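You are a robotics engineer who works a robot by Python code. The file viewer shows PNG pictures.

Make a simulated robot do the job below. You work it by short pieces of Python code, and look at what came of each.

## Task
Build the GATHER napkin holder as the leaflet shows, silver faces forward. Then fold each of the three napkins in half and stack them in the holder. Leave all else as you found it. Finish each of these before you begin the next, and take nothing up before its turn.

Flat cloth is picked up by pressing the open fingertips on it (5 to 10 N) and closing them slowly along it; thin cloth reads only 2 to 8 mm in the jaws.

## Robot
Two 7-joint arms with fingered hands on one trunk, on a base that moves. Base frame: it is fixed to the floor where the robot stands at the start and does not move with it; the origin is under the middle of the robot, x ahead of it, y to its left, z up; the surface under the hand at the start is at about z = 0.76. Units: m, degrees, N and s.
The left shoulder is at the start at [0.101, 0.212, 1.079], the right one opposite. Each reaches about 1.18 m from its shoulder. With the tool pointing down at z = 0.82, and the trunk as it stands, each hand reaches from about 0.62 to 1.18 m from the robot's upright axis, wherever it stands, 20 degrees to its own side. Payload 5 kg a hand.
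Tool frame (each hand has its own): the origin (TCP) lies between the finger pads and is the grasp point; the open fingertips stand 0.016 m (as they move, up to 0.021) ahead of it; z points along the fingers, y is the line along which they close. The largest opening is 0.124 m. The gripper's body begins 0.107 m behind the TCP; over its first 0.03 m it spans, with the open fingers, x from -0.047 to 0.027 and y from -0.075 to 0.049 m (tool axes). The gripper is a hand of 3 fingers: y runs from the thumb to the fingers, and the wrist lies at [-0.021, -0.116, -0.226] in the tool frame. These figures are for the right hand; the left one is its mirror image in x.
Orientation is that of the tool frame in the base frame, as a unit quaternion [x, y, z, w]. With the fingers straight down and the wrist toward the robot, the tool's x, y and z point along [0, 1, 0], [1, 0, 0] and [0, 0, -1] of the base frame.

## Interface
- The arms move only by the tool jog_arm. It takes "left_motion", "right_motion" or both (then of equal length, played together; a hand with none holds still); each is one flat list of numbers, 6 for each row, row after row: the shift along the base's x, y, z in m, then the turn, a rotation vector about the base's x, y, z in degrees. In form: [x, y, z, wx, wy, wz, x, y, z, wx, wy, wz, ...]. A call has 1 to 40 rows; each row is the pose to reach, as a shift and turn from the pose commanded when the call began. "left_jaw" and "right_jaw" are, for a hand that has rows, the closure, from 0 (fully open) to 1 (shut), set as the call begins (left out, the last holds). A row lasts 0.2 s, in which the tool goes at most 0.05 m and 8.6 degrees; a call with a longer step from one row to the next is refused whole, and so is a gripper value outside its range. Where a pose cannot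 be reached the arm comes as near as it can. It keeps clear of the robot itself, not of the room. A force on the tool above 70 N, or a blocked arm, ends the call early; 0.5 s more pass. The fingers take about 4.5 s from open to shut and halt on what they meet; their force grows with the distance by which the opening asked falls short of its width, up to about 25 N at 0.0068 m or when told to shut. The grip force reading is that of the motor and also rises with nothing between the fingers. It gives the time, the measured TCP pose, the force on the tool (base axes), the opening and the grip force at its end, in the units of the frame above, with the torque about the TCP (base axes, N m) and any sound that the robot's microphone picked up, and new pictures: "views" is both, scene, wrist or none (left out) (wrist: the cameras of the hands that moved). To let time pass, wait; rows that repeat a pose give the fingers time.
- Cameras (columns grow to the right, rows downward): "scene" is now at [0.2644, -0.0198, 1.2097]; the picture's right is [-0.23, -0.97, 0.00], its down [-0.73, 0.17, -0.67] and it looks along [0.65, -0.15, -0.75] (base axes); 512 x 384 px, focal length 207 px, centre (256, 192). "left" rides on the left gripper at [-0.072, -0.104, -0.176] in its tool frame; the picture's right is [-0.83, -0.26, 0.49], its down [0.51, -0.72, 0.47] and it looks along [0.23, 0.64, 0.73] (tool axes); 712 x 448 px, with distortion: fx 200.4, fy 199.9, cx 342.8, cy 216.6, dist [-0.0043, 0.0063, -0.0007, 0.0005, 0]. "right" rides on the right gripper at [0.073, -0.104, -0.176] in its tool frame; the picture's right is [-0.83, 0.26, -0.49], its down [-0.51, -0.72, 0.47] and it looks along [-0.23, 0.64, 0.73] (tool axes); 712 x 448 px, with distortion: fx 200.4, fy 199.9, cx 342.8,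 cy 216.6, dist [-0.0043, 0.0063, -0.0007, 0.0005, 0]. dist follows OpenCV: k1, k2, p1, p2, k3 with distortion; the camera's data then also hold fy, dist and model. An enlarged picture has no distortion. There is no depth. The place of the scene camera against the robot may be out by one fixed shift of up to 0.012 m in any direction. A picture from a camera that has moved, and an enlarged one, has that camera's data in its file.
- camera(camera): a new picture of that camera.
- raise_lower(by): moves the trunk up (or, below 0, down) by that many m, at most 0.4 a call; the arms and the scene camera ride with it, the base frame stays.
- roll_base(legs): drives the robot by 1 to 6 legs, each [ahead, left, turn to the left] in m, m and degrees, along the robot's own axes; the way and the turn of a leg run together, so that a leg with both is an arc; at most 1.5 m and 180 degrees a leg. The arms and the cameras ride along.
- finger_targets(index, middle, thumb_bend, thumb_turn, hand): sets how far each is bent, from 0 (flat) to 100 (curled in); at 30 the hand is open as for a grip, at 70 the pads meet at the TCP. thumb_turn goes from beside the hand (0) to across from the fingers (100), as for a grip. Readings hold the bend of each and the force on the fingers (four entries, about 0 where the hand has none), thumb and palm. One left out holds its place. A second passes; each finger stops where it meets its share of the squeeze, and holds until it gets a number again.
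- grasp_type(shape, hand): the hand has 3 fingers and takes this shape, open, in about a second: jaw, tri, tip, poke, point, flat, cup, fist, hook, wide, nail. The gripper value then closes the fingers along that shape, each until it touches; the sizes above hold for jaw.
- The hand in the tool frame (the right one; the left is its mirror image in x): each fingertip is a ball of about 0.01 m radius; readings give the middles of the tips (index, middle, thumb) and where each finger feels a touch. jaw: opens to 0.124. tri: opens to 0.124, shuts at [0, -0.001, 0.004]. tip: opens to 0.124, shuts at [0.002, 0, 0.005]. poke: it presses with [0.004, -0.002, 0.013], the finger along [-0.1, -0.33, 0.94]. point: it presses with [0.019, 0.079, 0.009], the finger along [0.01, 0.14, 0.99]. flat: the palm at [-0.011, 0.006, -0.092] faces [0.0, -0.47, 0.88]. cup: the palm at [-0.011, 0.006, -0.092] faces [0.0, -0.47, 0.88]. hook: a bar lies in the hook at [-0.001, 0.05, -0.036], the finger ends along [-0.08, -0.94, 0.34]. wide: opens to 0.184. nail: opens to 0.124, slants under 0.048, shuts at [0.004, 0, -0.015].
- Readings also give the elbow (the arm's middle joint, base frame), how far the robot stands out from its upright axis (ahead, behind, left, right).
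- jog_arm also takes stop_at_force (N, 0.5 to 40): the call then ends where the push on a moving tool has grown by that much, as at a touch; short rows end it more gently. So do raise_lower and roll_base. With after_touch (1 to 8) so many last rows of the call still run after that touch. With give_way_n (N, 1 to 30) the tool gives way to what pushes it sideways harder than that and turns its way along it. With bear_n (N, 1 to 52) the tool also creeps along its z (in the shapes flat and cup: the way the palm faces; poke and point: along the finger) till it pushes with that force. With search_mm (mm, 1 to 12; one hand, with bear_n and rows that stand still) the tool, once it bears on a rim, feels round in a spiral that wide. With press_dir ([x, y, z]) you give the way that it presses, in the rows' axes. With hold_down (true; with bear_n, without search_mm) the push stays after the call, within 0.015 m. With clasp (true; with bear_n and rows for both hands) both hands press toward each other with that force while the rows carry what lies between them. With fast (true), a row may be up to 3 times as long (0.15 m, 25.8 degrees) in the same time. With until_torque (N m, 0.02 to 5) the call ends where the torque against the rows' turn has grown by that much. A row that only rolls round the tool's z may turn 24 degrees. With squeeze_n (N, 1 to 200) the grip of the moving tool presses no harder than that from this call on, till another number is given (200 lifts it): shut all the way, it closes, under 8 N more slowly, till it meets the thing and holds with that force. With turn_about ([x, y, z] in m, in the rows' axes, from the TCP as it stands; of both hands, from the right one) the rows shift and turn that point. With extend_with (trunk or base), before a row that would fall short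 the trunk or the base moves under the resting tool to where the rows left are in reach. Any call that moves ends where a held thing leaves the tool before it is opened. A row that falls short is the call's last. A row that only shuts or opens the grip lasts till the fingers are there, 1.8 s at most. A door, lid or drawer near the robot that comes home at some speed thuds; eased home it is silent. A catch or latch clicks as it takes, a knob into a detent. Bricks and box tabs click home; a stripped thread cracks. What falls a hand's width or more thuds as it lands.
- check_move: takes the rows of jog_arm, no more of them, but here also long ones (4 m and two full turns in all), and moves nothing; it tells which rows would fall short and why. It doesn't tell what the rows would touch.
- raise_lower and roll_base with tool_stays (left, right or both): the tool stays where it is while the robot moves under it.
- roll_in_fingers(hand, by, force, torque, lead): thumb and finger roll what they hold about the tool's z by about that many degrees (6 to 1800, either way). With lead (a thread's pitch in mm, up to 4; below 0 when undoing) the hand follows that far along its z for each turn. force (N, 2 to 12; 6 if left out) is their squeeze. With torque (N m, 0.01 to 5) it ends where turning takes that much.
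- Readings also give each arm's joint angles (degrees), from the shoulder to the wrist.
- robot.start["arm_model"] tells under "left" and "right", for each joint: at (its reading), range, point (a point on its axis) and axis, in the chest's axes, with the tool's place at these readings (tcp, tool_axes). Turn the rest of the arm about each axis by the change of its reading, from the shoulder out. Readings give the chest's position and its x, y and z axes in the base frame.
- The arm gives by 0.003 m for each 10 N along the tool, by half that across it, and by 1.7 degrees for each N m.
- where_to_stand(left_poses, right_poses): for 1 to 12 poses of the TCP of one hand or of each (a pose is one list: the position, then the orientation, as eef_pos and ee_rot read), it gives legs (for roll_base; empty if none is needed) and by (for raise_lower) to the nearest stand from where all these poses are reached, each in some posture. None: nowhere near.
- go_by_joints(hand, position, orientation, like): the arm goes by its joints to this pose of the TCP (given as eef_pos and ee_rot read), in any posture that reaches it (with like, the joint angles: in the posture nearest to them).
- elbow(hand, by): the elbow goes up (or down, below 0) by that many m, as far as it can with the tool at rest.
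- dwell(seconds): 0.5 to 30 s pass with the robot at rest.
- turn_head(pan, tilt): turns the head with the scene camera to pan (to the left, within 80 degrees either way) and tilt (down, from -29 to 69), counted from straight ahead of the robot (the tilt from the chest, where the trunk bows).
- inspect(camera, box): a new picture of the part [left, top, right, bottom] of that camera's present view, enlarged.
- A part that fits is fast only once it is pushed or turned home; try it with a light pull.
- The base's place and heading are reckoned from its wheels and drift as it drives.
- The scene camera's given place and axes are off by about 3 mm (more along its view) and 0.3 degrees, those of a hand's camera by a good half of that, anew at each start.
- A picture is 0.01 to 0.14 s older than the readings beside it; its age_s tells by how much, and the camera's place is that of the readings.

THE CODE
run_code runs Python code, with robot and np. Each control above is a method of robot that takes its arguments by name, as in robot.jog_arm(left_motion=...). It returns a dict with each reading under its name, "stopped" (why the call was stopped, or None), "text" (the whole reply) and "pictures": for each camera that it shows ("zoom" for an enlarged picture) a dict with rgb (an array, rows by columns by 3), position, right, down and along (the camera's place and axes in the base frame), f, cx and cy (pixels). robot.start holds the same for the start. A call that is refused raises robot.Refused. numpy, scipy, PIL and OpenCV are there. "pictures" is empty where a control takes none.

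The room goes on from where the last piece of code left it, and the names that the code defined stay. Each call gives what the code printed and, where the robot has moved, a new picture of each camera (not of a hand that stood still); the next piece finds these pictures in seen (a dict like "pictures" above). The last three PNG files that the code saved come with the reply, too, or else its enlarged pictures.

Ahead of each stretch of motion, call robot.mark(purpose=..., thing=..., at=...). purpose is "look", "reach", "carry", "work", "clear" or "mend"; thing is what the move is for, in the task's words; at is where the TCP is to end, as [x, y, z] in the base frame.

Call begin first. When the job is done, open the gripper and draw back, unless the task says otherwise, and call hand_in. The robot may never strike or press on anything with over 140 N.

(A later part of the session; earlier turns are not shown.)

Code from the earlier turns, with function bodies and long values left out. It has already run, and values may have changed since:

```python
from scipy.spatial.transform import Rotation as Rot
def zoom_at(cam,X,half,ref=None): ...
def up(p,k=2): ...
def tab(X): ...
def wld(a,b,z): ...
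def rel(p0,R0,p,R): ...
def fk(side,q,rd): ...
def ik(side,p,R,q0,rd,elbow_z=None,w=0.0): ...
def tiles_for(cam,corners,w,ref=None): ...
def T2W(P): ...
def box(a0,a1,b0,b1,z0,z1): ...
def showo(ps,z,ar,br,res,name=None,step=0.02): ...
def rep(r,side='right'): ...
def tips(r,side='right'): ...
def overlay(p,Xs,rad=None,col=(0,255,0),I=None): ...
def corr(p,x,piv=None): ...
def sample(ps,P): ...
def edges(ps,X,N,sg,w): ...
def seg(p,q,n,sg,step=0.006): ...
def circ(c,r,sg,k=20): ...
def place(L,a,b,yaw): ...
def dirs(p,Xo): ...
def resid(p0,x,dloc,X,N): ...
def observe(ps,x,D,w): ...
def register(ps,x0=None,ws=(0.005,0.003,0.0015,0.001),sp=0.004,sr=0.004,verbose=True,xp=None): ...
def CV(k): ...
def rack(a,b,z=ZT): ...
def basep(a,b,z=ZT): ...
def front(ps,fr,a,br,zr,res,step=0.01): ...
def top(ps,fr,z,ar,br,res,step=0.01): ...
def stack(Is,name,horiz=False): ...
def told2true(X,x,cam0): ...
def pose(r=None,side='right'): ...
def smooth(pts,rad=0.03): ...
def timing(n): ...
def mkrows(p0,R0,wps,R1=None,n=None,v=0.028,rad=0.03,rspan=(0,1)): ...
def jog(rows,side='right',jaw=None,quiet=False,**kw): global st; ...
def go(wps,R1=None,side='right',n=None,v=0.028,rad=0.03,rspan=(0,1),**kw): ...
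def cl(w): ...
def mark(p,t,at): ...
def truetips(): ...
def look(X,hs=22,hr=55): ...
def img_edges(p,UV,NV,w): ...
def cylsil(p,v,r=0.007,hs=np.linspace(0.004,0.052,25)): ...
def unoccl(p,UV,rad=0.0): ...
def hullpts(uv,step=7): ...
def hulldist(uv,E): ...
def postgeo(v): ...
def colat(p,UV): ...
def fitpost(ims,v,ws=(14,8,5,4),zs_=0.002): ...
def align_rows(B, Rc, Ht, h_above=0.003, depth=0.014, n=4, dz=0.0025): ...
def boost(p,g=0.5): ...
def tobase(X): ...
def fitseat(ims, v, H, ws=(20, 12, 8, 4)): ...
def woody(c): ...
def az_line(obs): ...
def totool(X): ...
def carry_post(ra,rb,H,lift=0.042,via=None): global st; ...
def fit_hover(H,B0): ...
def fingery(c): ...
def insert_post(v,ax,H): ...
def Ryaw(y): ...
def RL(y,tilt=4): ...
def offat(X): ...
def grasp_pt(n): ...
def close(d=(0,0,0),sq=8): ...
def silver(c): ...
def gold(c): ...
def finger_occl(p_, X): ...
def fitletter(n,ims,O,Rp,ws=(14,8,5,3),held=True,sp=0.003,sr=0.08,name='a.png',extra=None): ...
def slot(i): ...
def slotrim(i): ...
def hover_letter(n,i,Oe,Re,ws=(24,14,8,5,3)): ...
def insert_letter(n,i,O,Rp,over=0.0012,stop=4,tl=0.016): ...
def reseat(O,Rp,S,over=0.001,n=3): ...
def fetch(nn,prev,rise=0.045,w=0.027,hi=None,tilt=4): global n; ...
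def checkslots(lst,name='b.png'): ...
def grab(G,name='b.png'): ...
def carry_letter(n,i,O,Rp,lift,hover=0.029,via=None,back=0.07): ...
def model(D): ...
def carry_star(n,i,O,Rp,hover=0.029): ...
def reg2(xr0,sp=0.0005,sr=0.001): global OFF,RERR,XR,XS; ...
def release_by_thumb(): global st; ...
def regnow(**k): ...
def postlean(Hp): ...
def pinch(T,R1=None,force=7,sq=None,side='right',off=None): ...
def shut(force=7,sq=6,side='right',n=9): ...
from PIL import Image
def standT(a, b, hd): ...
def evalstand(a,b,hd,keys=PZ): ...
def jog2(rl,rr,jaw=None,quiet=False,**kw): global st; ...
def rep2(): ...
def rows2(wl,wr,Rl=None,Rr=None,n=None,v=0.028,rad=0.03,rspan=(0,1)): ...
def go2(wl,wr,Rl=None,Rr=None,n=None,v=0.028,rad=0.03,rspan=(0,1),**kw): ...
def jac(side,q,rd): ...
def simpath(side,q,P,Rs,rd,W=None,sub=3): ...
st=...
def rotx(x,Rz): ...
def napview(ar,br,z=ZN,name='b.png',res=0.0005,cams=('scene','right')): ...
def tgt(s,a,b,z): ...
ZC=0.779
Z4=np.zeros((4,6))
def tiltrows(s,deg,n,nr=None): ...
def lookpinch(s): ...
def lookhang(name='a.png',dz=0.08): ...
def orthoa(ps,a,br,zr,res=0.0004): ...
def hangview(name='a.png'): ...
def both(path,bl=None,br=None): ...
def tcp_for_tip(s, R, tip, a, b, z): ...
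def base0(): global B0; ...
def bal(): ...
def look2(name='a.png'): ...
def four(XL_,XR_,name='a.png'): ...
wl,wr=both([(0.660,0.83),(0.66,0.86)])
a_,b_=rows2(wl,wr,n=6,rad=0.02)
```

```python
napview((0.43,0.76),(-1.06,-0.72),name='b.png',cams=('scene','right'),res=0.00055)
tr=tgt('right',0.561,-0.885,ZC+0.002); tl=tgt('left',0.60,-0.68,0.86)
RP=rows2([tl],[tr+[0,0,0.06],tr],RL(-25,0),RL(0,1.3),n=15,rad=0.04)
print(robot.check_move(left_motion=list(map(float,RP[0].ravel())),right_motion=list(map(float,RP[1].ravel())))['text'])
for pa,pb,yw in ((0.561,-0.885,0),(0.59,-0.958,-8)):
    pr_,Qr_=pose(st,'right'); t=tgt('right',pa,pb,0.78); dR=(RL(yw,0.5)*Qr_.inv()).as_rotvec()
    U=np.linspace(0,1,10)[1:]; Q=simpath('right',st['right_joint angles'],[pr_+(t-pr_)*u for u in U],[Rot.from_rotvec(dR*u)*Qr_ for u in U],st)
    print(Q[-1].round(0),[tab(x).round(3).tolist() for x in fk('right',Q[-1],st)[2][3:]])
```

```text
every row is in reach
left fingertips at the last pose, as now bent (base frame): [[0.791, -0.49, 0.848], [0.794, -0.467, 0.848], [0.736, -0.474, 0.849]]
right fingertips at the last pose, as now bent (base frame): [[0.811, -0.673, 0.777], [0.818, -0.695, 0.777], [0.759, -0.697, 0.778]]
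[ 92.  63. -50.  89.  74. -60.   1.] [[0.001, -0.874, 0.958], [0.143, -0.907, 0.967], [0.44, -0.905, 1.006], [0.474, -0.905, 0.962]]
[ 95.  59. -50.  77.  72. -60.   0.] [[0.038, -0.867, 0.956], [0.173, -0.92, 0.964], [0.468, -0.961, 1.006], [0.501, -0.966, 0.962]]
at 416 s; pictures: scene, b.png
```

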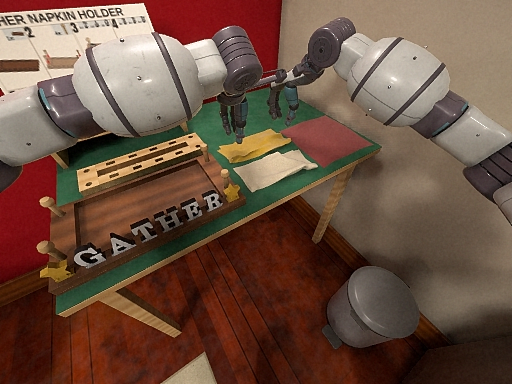

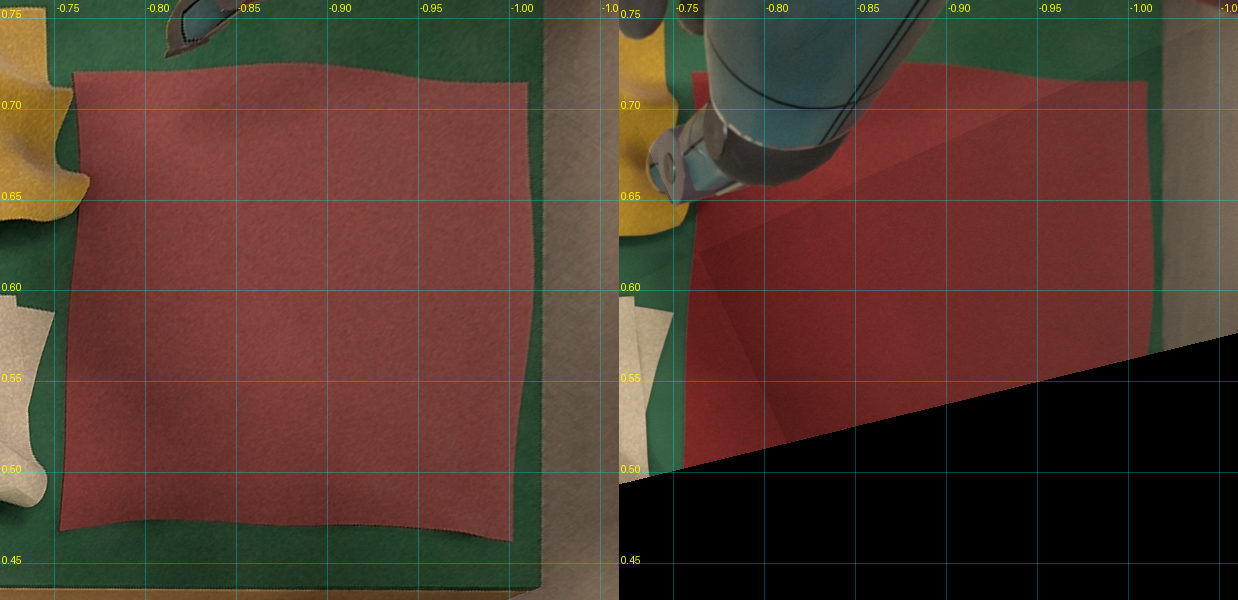

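```python
tr=tgt('right',0.567,-0.885,ZC+0.002)
RP=rows2([tl],[tr+[0,0,0.06],tr],RL(-25,0),RL(0,1.3),n=15,rad=0.04)
mark('reach','pink napkin',tr)
jog2(*RP,jaw=(None,cl(0.11))); base0()
mark('work','pink napkin',tr)
jog(Z4,'right',bear_n=4,press_dir=[0,0,-1],quiet=True); rep2(); o=bal(); print(st['right_bend'])
lookpinch('right')
```

```text
t 419.8 stop None base [-0.0296, -0.1989, -2.8] chest [-0.0046 -0.2086  1.0898]
  l [ 0.5972 -0.676   0.8527] yaw -25.0 fingersdown 0.26 roll 0.2 F [0.3 0.6 0.1] Tx 0.0 w 0.035 g 0.0 el [ 0.53 -0.17  1.04] [121, 5, -83, 85, 49, -85, 73]
  r [ 0.5644 -0.8842  0.781 ] yaw 0.1 fingersdown -1.44 roll -0.2 F [0.  0.  0.4] Tx 0.04 w 0.1095 g 0.2 el [ 0.   -0.87  0.96] [92, 63, -50, 89, 74, -59, 0]
t 421.1 stop None base [-0.0296, -0.1989, -2.8] chest [-0.005  -0.208   1.0899]
  l [ 0.5969 -0.6753  0.8532] yaw -25.0 fingersdown 0.17 roll 0.1 F [0.2 0.8 0.3] Tx 0.0 w 0.035 g 0.0 el [ 0.53 -0.17  1.04] [121, 5, -83, 85, 49, -85, 73]
  r [ 0.5646 -0.8834  0.7789] yaw 0.1 fingersdown -1.26 roll 0.2 F [ 1.9 -0.2  5.4] Tx 0.32 w 0.111 g 0.1 el [ 0.   -0.87  0.96] [92, 62, -50, 89, 74, -59, 0]
   left Fz 0.2 cop y mm -1 [[-0.0077, 0.0281, 0.0048], [0.0161, 0.0275, 0.0046], [0.0003, -0.0287, 0.004]] [0.1, 0.0, 0.0, 0.0, 0.0, 0.1] [-0.03, 0.87, 0.25]
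   right Fz 5.0 cop y mm -64 [[0.0094, 0.0639, 0.0054], [-0.0165, 0.0638, 0.0048], [-0.0008, -0.0668, 0.0036]] [0.0, 0.0, 0.0, 0.0, 0.3, 0.1] [0.31, 0.03, 2.21]
[34.0, 35.0, 34.0, 98.0]
at 421 s; pictures: scene, right, left, a.png
```

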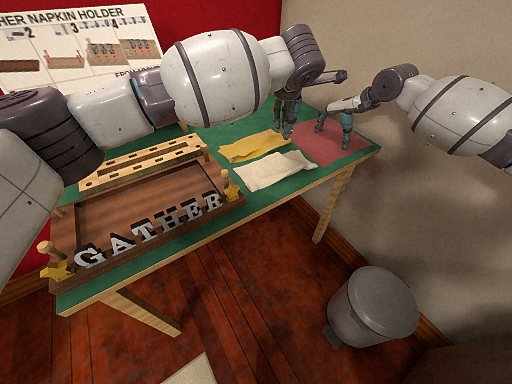

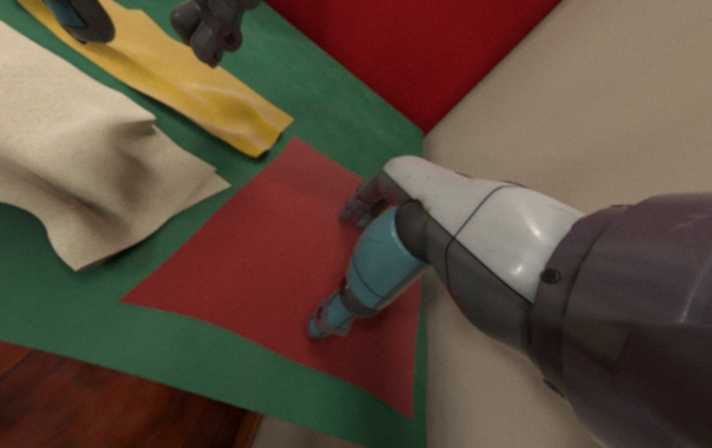

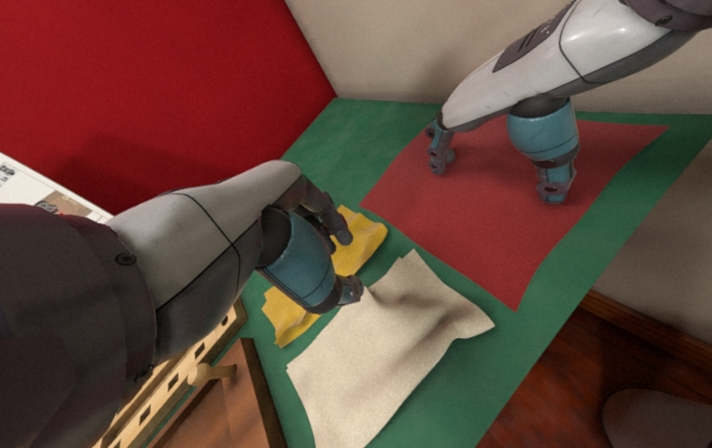

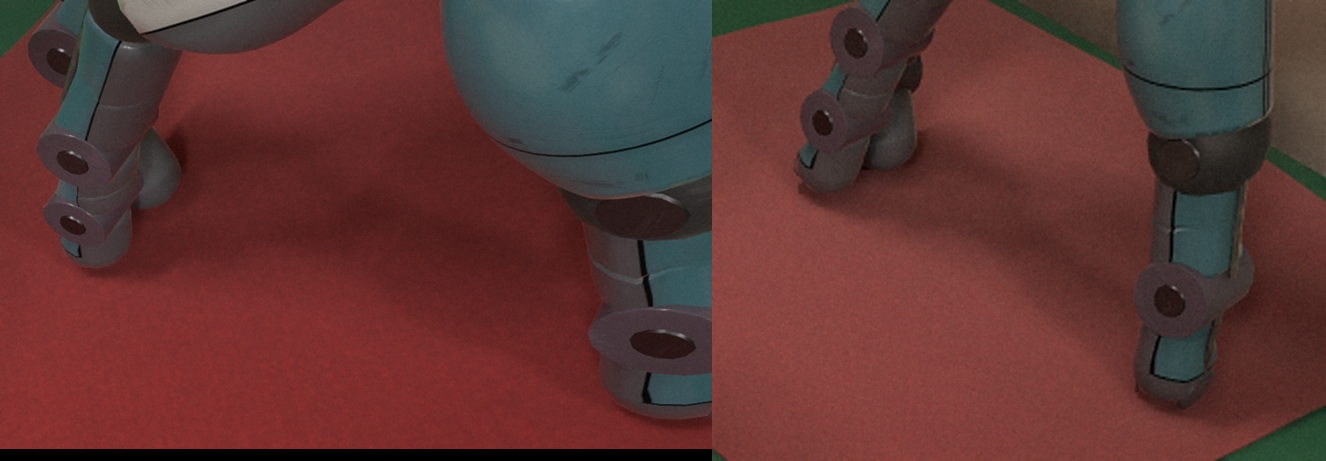

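```python
jog(tiltrows('right',0.65,3,1),'right',bear_n=4,press_dir=[0,0,-1],quiet=True); rep2(); o=bal()
if abs(o['right'][2])<0.04 and o['right'][0]>2:
    st=robot.finger_targets(index=52,middle=52,hand='right'); rep2(); bal(); print(st['right_bend'])
lookpinch('right')
napview((0.43,0.76),(-1.04,-0.72),name='b.png',cams=('scene','left','right'),res=0.00055)
```

```text
t 421.9 stop None base [-0.0296, -0.1989, -2.8] chest [-0.0051 -0.208   1.0899]
  l [ 0.5967 -0.6755  0.8533] yaw -25.0 fingersdown 0.17 roll 0.1 F [0.3 1.  0.2] Tx -0.01 w 0.035 g 0.1 el [ 0.53 -0.17  1.04] [121, 5, -83, 85, 49, -85, 73]
  r [ 0.5647 -0.8836  0.7788] yaw 0.2 fingersdown -0.66 roll 0.1 F [-0.1 -0.5  3.3] Tx -0.08 w 0.11 g 0.1 el [ 0.01 -0.87  0.96] [92, 62, -51, 88, 74, -60, 0]
   left Fz 0.1 cop y mm 28 [[-0.0077, 0.0281, 0.0048], [0.0161, 0.0275, 0.0046], [0.0003, -0.0287, 0.004]] [0.1, 0.0, 0.1, 0.0, 0.0, 0.0] [-0.02, 0.86, 0.25]
   right Fz 2.9 cop y mm 27 [[0.0094, 0.0639, 0.0054], [-0.0156, 0.065, 0.0047], [0.0012, -0.0661, 0.0028]] [0.1, 2.3, 0.1, 0.0, 0.0, 0.0] [0.39, -0.51, 3.2]
t 423.0 stop None base [-0.0295, -0.1988, -2.8] chest [-0.0049 -0.208   1.0899]
  l [ 0.597  -0.6754  0.8532] yaw -25.0 fingersdown 0.17 roll 0.1 F [0.3 0.9 0.2] Tx -0.01 w 0.035 g 0.1 el [ 0.53 -0.17  1.04] [121, 5, -83, 85, 49, -85, 73]
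  r [ 0.5658 -0.8828  0.7791] yaw 0.1 fingersdown -1.10 roll 0.2 F [ 2.1 -0.2  3.8] Tx -0.17 w 0.1047 g 0.1 el [ 0.01 -0.87  0.96] [92, 62, -50, 88, 74, -59, 0]
   left Fz 0.1 cop y mm 25 [[-0.0077, 0.0281, 0.0048], [0.0161, 0.0275, 0.0046], [0.0003, -0.0287, 0.004]] [0.0, 0.1, 0.1, 0.1, 0.0, 0.1] [-0.02, 0.87, 0.25]
   right Fz 3.4 cop y mm 51 [[0.0079, 0.0515, 0.0065], [-0.0166, 0.0546, 0.0051], [0.0014, -0.0665, 0.0027]] [0.0, 0.0, 0.0, 0.0, 0.0, 0.0] [1.24, -0.12, 3.41]
[41.0, 41.0, 35.0, 97.0]
at 423 s; pictures: scene, right, a.png, b.png
```

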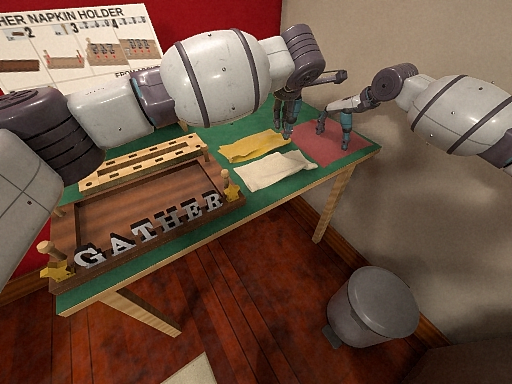

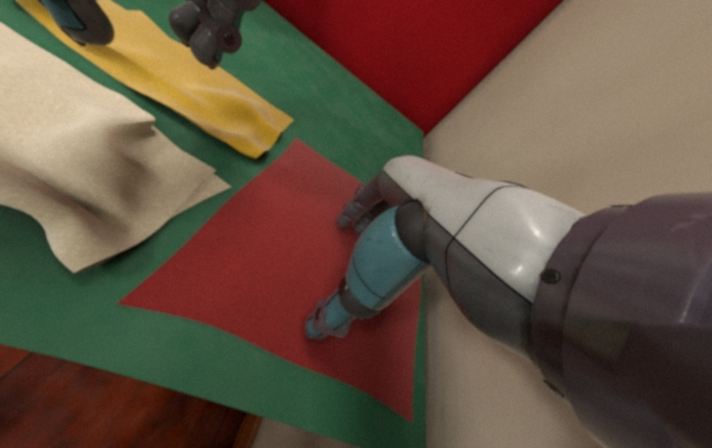

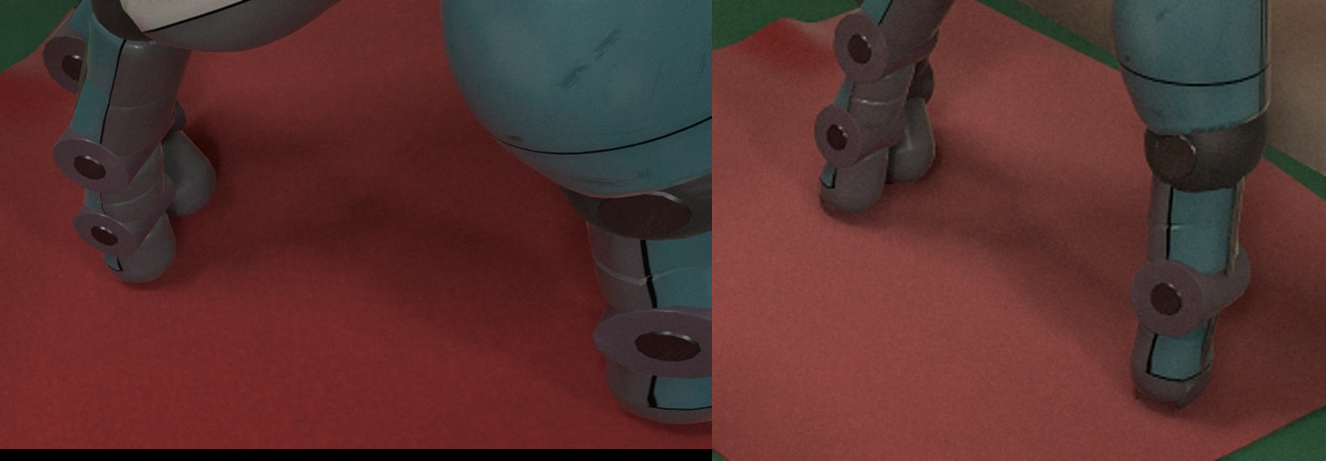

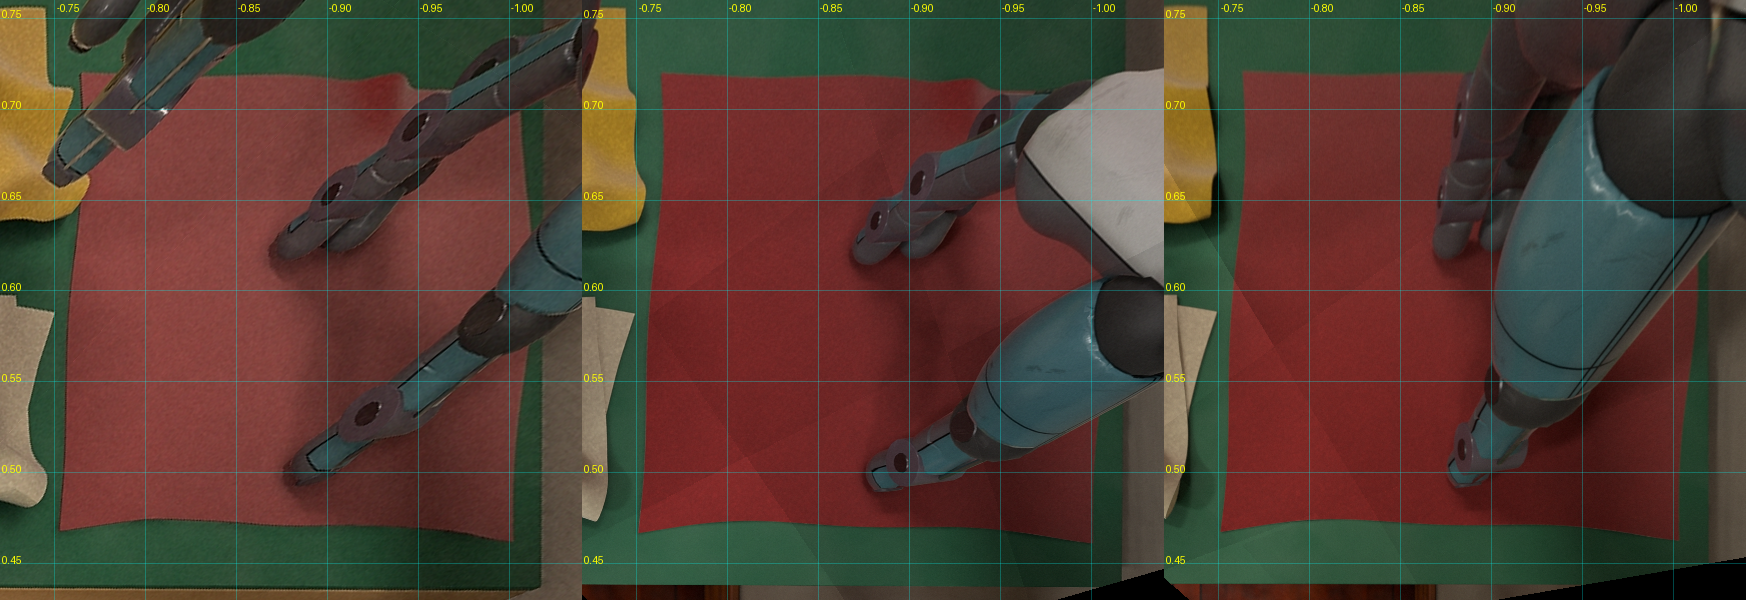

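```python
st=robot.finger_targets(index=54,middle=54,hand='right'); rep2(); bal(); print(st['right_bend'])
lookpinch('right')
napview((0.43,0.76),(-1.04,-0.72),name='b.png',cams=('scene','left','right'),res=0.00055)
```

```text
t 424.4 stop None base [-0.0296, -0.1989, -2.8] chest [-0.0048 -0.2079  1.0899]
  l [ 0.597  -0.6753  0.8532] yaw -25.0 fingersdown 0.17 roll 0.1 F [0.3 0.9 0.2] Tx -0.0 w 0.035 g 0.2 el [ 0.53 -0.17  1.04] [121, 5, -83, 85, 49, -85, 73]
  r [ 0.566  -0.8829  0.7799] yaw 0.2 fingersdown -1.26 roll 0.2 F [3.1 0.  5. ] Tx -0.21 w 0.0995 g 0.1 el [ 0.01 -0.87  0.96] [92, 62, -50, 88, 74, -59, 0]
   left Fz 0.1 cop y mm 2 [[-0.0077, 0.0281, 0.0048], [0.0161, 0.0275, 0.0046], [0.0003, -0.0287, 0.004]] [0.0, 0.0, 0.0, 0.0, 0.0, 0.1] [-0.03, 0.87, 0.26]
   right Fz 4.6 cop y mm 45 [[0.0075, 0.0475, 0.0059], [-0.015, 0.0396, 0.0051], [0.0014, -0.0665, 0.0027]] [0.1, 0.0, 0.1, 0.1, 0.0, 0.0] [2.57, 0.64, 4.45]
[44.0, 51.0, 35.0, 97.0]
at 425 s; pictures: scene, right, a.png, b.png
```

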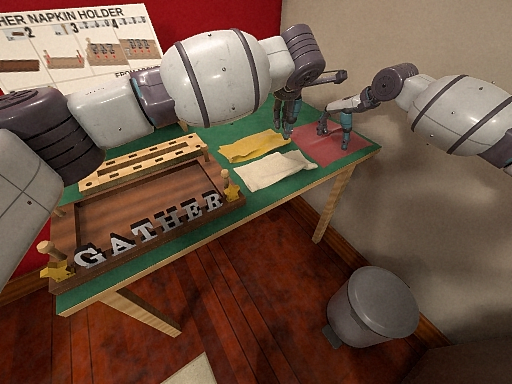

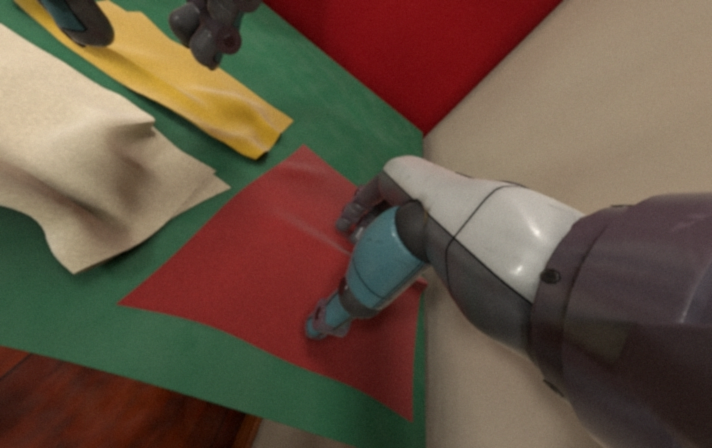

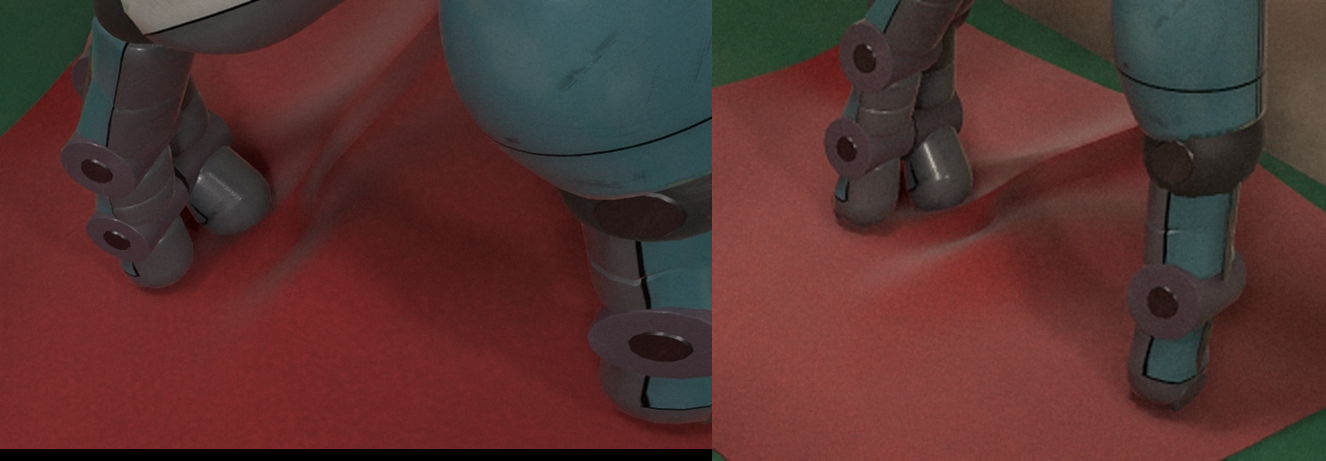

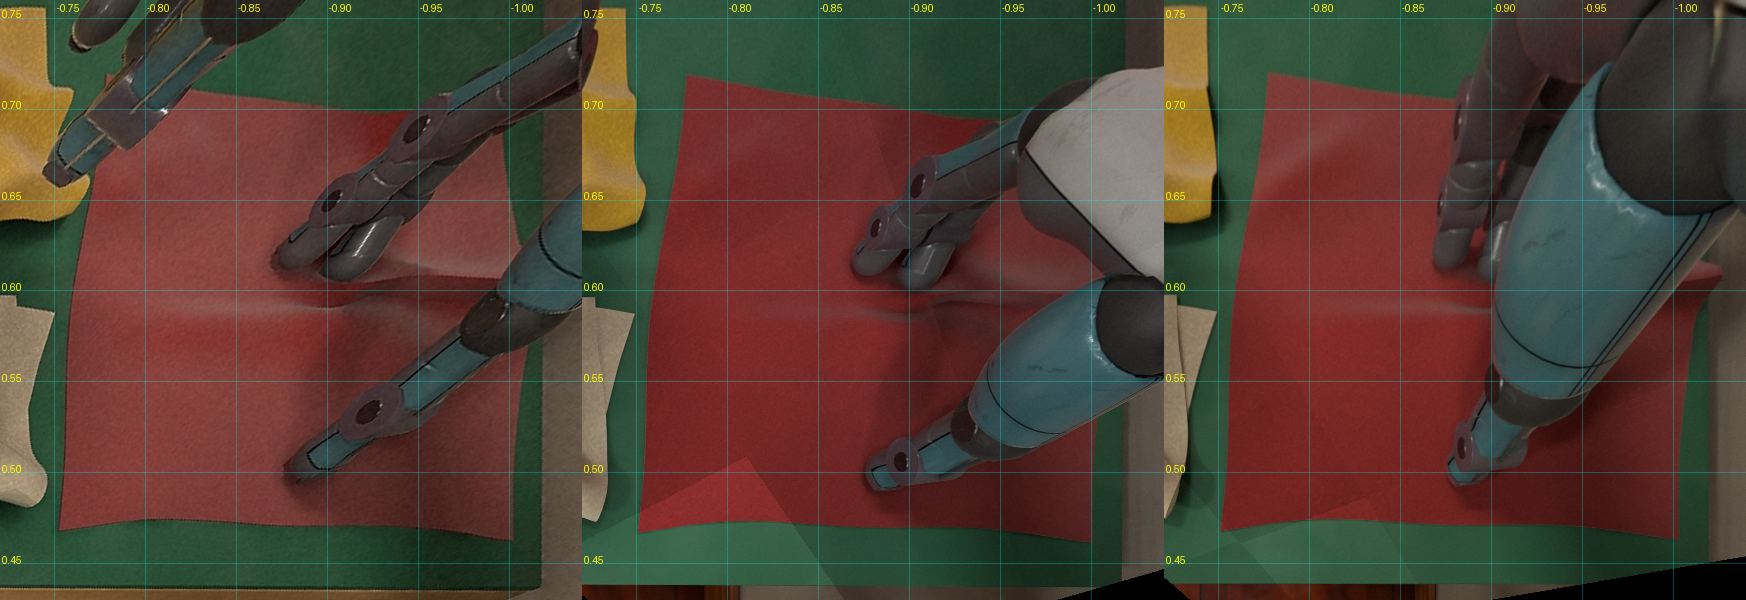

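```python
pr_,_=pose(st,'right')
tr=tgt('right',0.583,-0.955,ZC+0.002)
mark('reach','pink napkin',tr)
go([pr_+[0,0,0.028]],None,side='right',n=3,quiet=True); print(st['stopped'])
go([tr+[0,0,0.032],tr+[0,0,0.024]],RL(-10,0.2),side='right',n=11,rad=0.01,jaw=cl(0.05),stop_at_force=6,quiet=True); rep2()
print([tab(x).round(3).tolist() for x in fk('right',st['right_joint angles'],st)[2][3:]])
napview((0.43,0.76),(-1.04,-0.72),name='b.png',cams=('scene','left','right'),res=0.00055)
```

```text
None
t 429.3 stop None base [-0.0296, -0.1989, -2.8] chest [-0.0046 -0.2083  1.0898]
  l [ 0.5971 -0.6756  0.8529] yaw -25.0 fingersdown 0.17 roll 0.1 F [0.  0.8 0.3] Tx -0.03 w 0.035 g 0.1 el [ 0.53 -0.17  1.04] [121, 5, -83, 85, 49, -85, 73]
  r [ 0.5806 -0.9537  0.8063] yaw -9.9 fingersdown 0.09 roll -0.2 F [-0.  -0.1  0.2] Tx 0.03 w 0.05 g 0.0 el [ 0.03 -0.87  0.96] [96, 60, -49, 79, 70, -64, 4]
[[0.034, -0.87, 0.963], [0.17, -0.92, 0.978], [0.464, -0.954, 1.032], [0.496, -0.96, 0.988]]
at 429 s; pictures: scene, right, b.png
```

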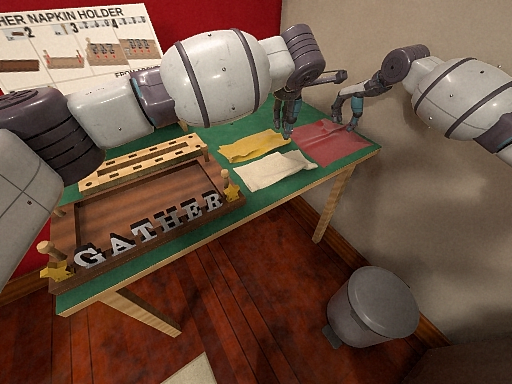

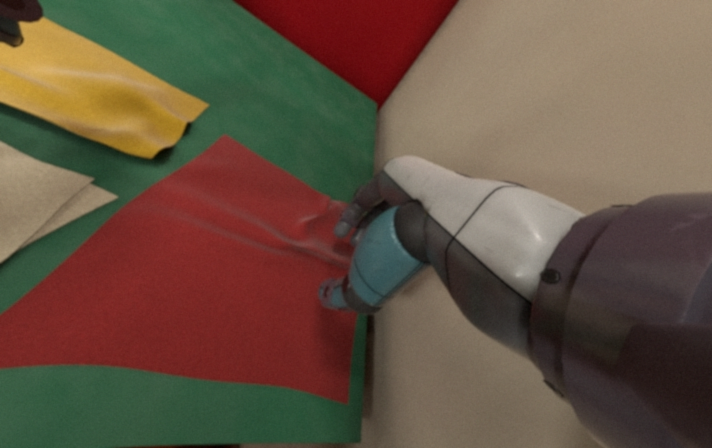

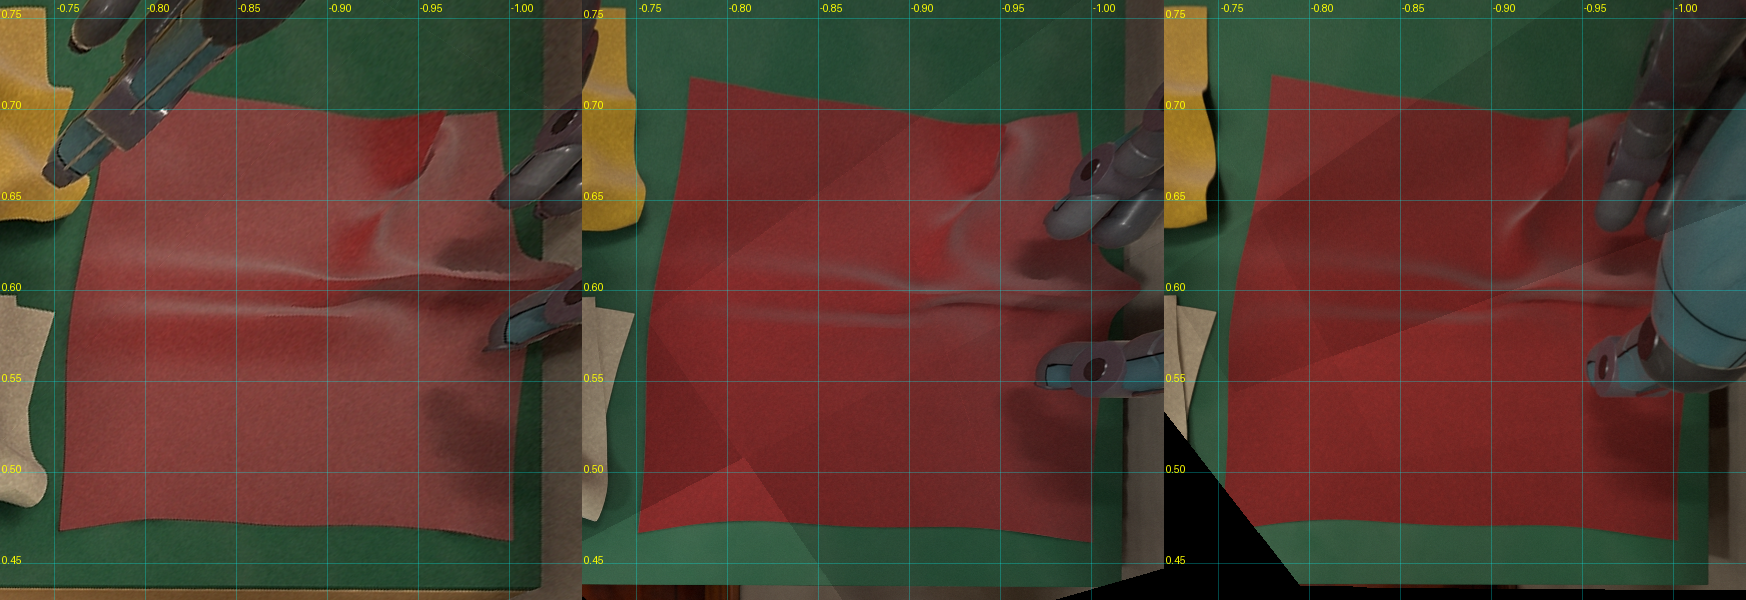

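```python
tr=tgt('right',0.585,-0.957,ZC+0.001)
mark('work','pink napkin',tr)
go([tr],RL(-10,0.1),side='right',n=4,quiet=True); base0()
jog(Z4[:3],'right',bear_n=2.5,press_dir=[0,0,-1],quiet=True); rep2(); o=bal()
F_,_,cy=o['right']
if st['stopped'] is None and F_>1.0:
    R_=tiltrows('right',float(np.clip(-cy/0.036,-1,1))*0.3,10,1); R_[:,3:]+=tiltrows('right',0.4,10)[:,3:]
    jog(R_,'right',jaw=1.0,squeeze_n=10,bear_n=3,press_dir=[0,0,-1],quiet=True); rep2(); bal()
lookpinch('right')
napview((0.43,0.76),(-1.04,-0.72),name='b.png',cams=('scene','left','right'),res=0.00055)
```

```text
t 431.2 stop None base [-0.0296, -0.1989, -2.8] chest [-0.0048 -0.2082  1.0886]
  l [ 0.5969 -0.6755  0.8532] yaw -25.0 fingersdown 0.17 roll 0.1 F [0.  0.7 0.1] Tx -0.06 w 0.035 g 0.1 el [ 0.53 -0.17  1.04] [121, 5, -83, 85, 49, -85, 73]
  r [ 0.5814 -0.9551  0.7796] yaw -9.9 fingersdown -0.09 roll 0.2 F [ 0.  -0.5  1.7] Tx 0.02 w 0.05 g 0.0 el [ 0.03 -0.87  0.96] [95, 60, -51, 79, 71, -60, 3]
   left Fz 0.1 cop y mm 112 [[-0.0077, 0.0281, 0.0048], [0.0161, 0.0275, 0.0046], [0.0003, -0.0287, 0.004]] [0.0, 0.1, 0.0, 0.0, 0.1, 0.1] [-0.21, 0.68, 0.02]
   right Fz 1.4 cop y mm -13 [[0.0087, 0.0345, 0.0051], [-0.0148, 0.0341, 0.0046], [-0.0002, -0.0362, 0.0035]] [0.3, 0.0, 0.0, 0.1, 1.0, 0.0] [-0.19, -0.16, 0.81]
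t 433.7 stop None base [-0.0295, -0.1989, -2.8] chest [-0.0049 -0.208   1.0886]
  l [ 0.5969 -0.6751  0.8533] yaw -25.0 fingersdown 0.17 roll 0.1 F [0.2 0.8 0.1] Tx -0.04 w 0.035 g 0.0 el [ 0.53 -0.17  1.04] [121, 5, -83, 85, 49, -85, 73]
  r [ 0.5828 -0.9543  0.7819] yaw -9.9 fingersdown -0.34 roll 0.3 F [1.6 0.1 5.5] Tx -0.03 w 0.0 g 9.7 el [ 0.03 -0.87  0.96] [95, 60, -51, 79, 71, -60, 3]
   left Fz 0.1 cop y mm 75 [[-0.0077, 0.0281, 0.0048], [0.0161, 0.0275, 0.0046], [0.0003, -0.0287, 0.004]] [0.0, 0.0, 0.0, 0.1, 0.1, 0.1] None
   right Fz 5.2 cop y mm 5 [[0.0078, 0.0059, 0.006], [-0.0148, 0.0026, 0.004], [0.0004, -0.0109, 0.0042]] [0.0, 0.0, 0.0, 0.0, 0.0, 0.0] None
at 434 s; pictures: scene, right, a.png, b.png
```

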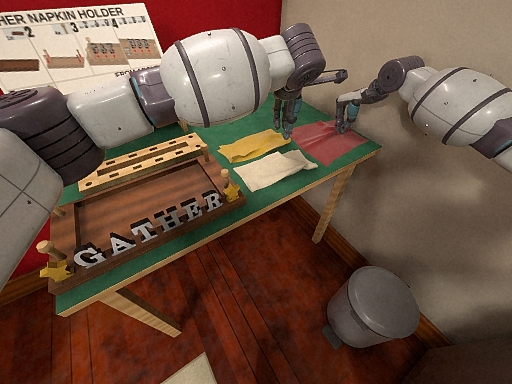

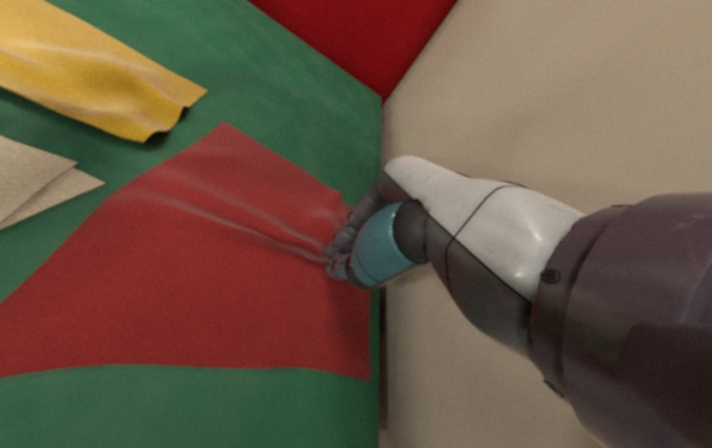

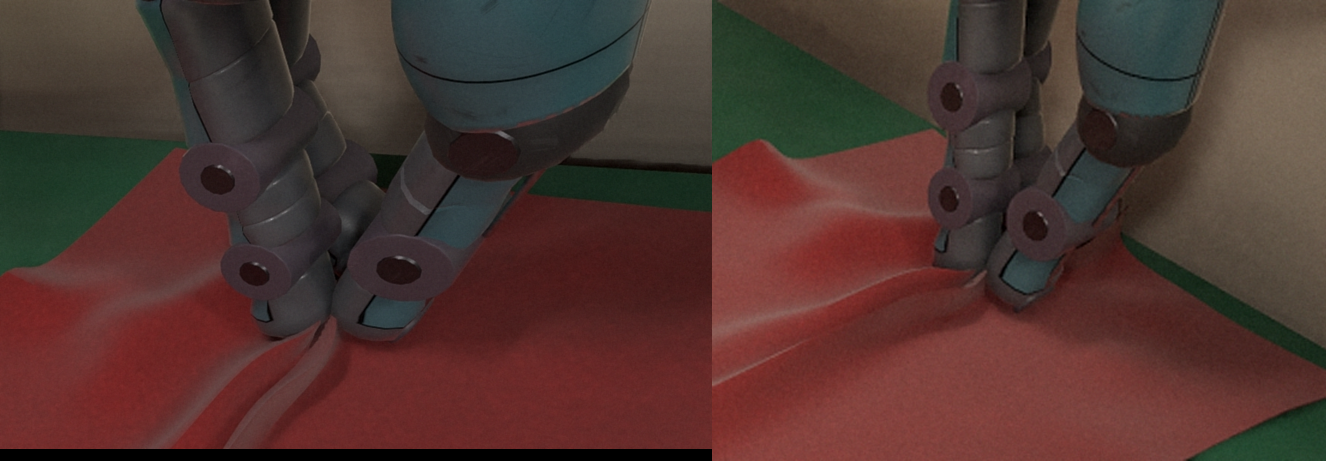

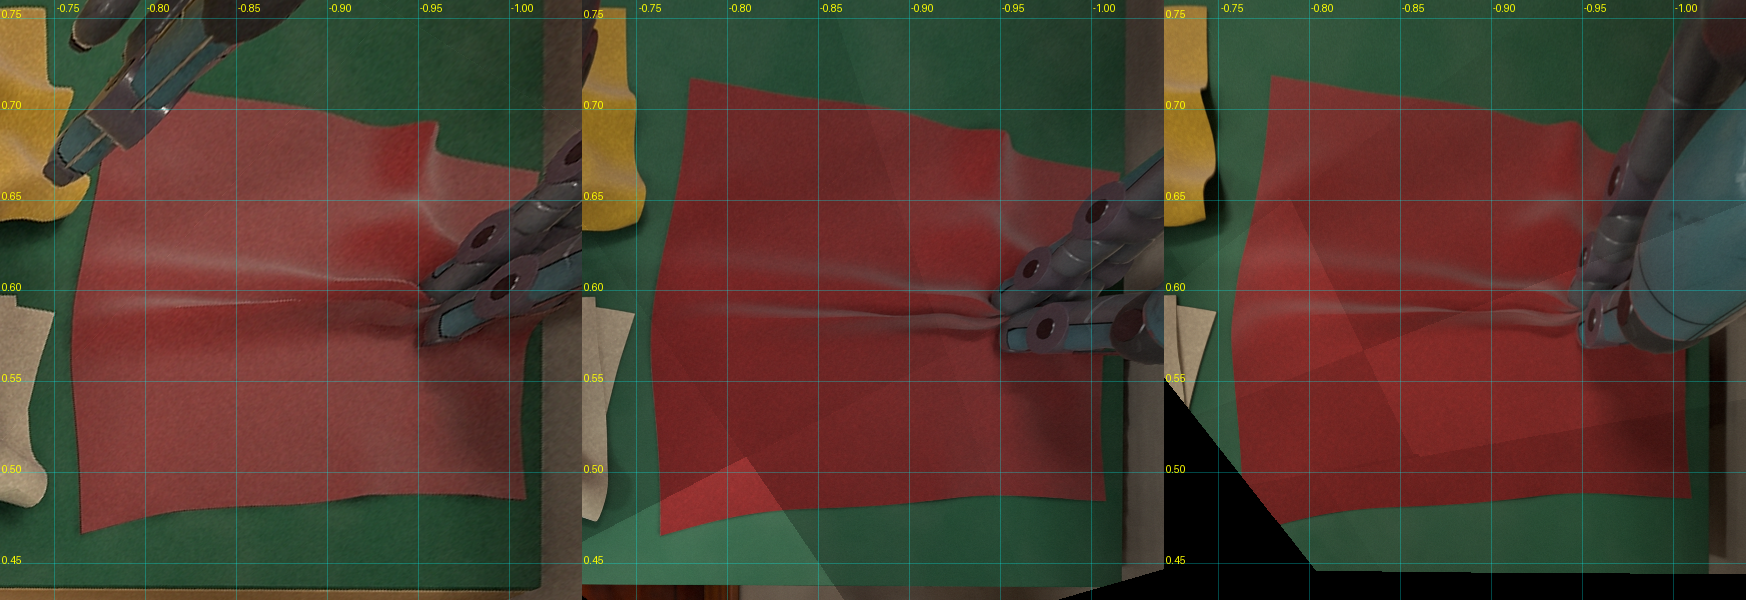

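```python
pr_,_=pose(st,'right')
tl=tgt('left',0.592,-0.797,ZC+0.035)
RR=rows2([tl+[0,0,0.02],tl],[pr_+wld(0,0.0,0.04)],RL(-27,0),None,n=10,rad=0.02)
print(robot.check_move(left_motion=list(map(float,RR[0].ravel())),right_motion=list(map(float,RR[1].ravel())))['text'])
mark('reach','pink napkin',tl)
jog2(*RR,jaw=(cl(0.05),None))
lookpinch('left')
napview((0.43,0.76),(-1.04,-0.72),name='b.png',cams=('scene','left','right'),res=0.00055)
```

```text
every row is in reach
left fingertips at the last pose, as now bent (base frame): [[0.816, -0.606, 0.802], [0.82, -0.582, 0.802], [0.762, -0.588, 0.803]]
right fingertips at the last pose, as now bent (base frame): [[0.833, -0.742, 0.813], [0.834, -0.766, 0.815], [0.817, -0.752, 0.815]]
t 436.2 stop None base [-0.0296, -0.1988, -2.8] chest [-0.0047 -0.2082  1.0897]
  l [ 0.5892 -0.793   0.8068] yaw -27.1 fingersdown -0.25 roll -0.1 F [0.1 0.7 0.4] Tx -0.02 w 0.0493 g 0.2 el [ 0.48 -0.28  1.04] [121, -10, -88, 63, 50, -75, 70]
  r [ 0.5814 -0.9555  0.8199] yaw -9.9 fingersdown -0.17 roll 0.2 F [-0.2  0.1 -0.1] Tx -0.03 w 0.0 g 10.3 el [ 0.04 -0.87  0.97] [98, 60, -50, 79, 71, -64, 3]
at 437 s; pictures: scene, right, left, a.png, b.png
```

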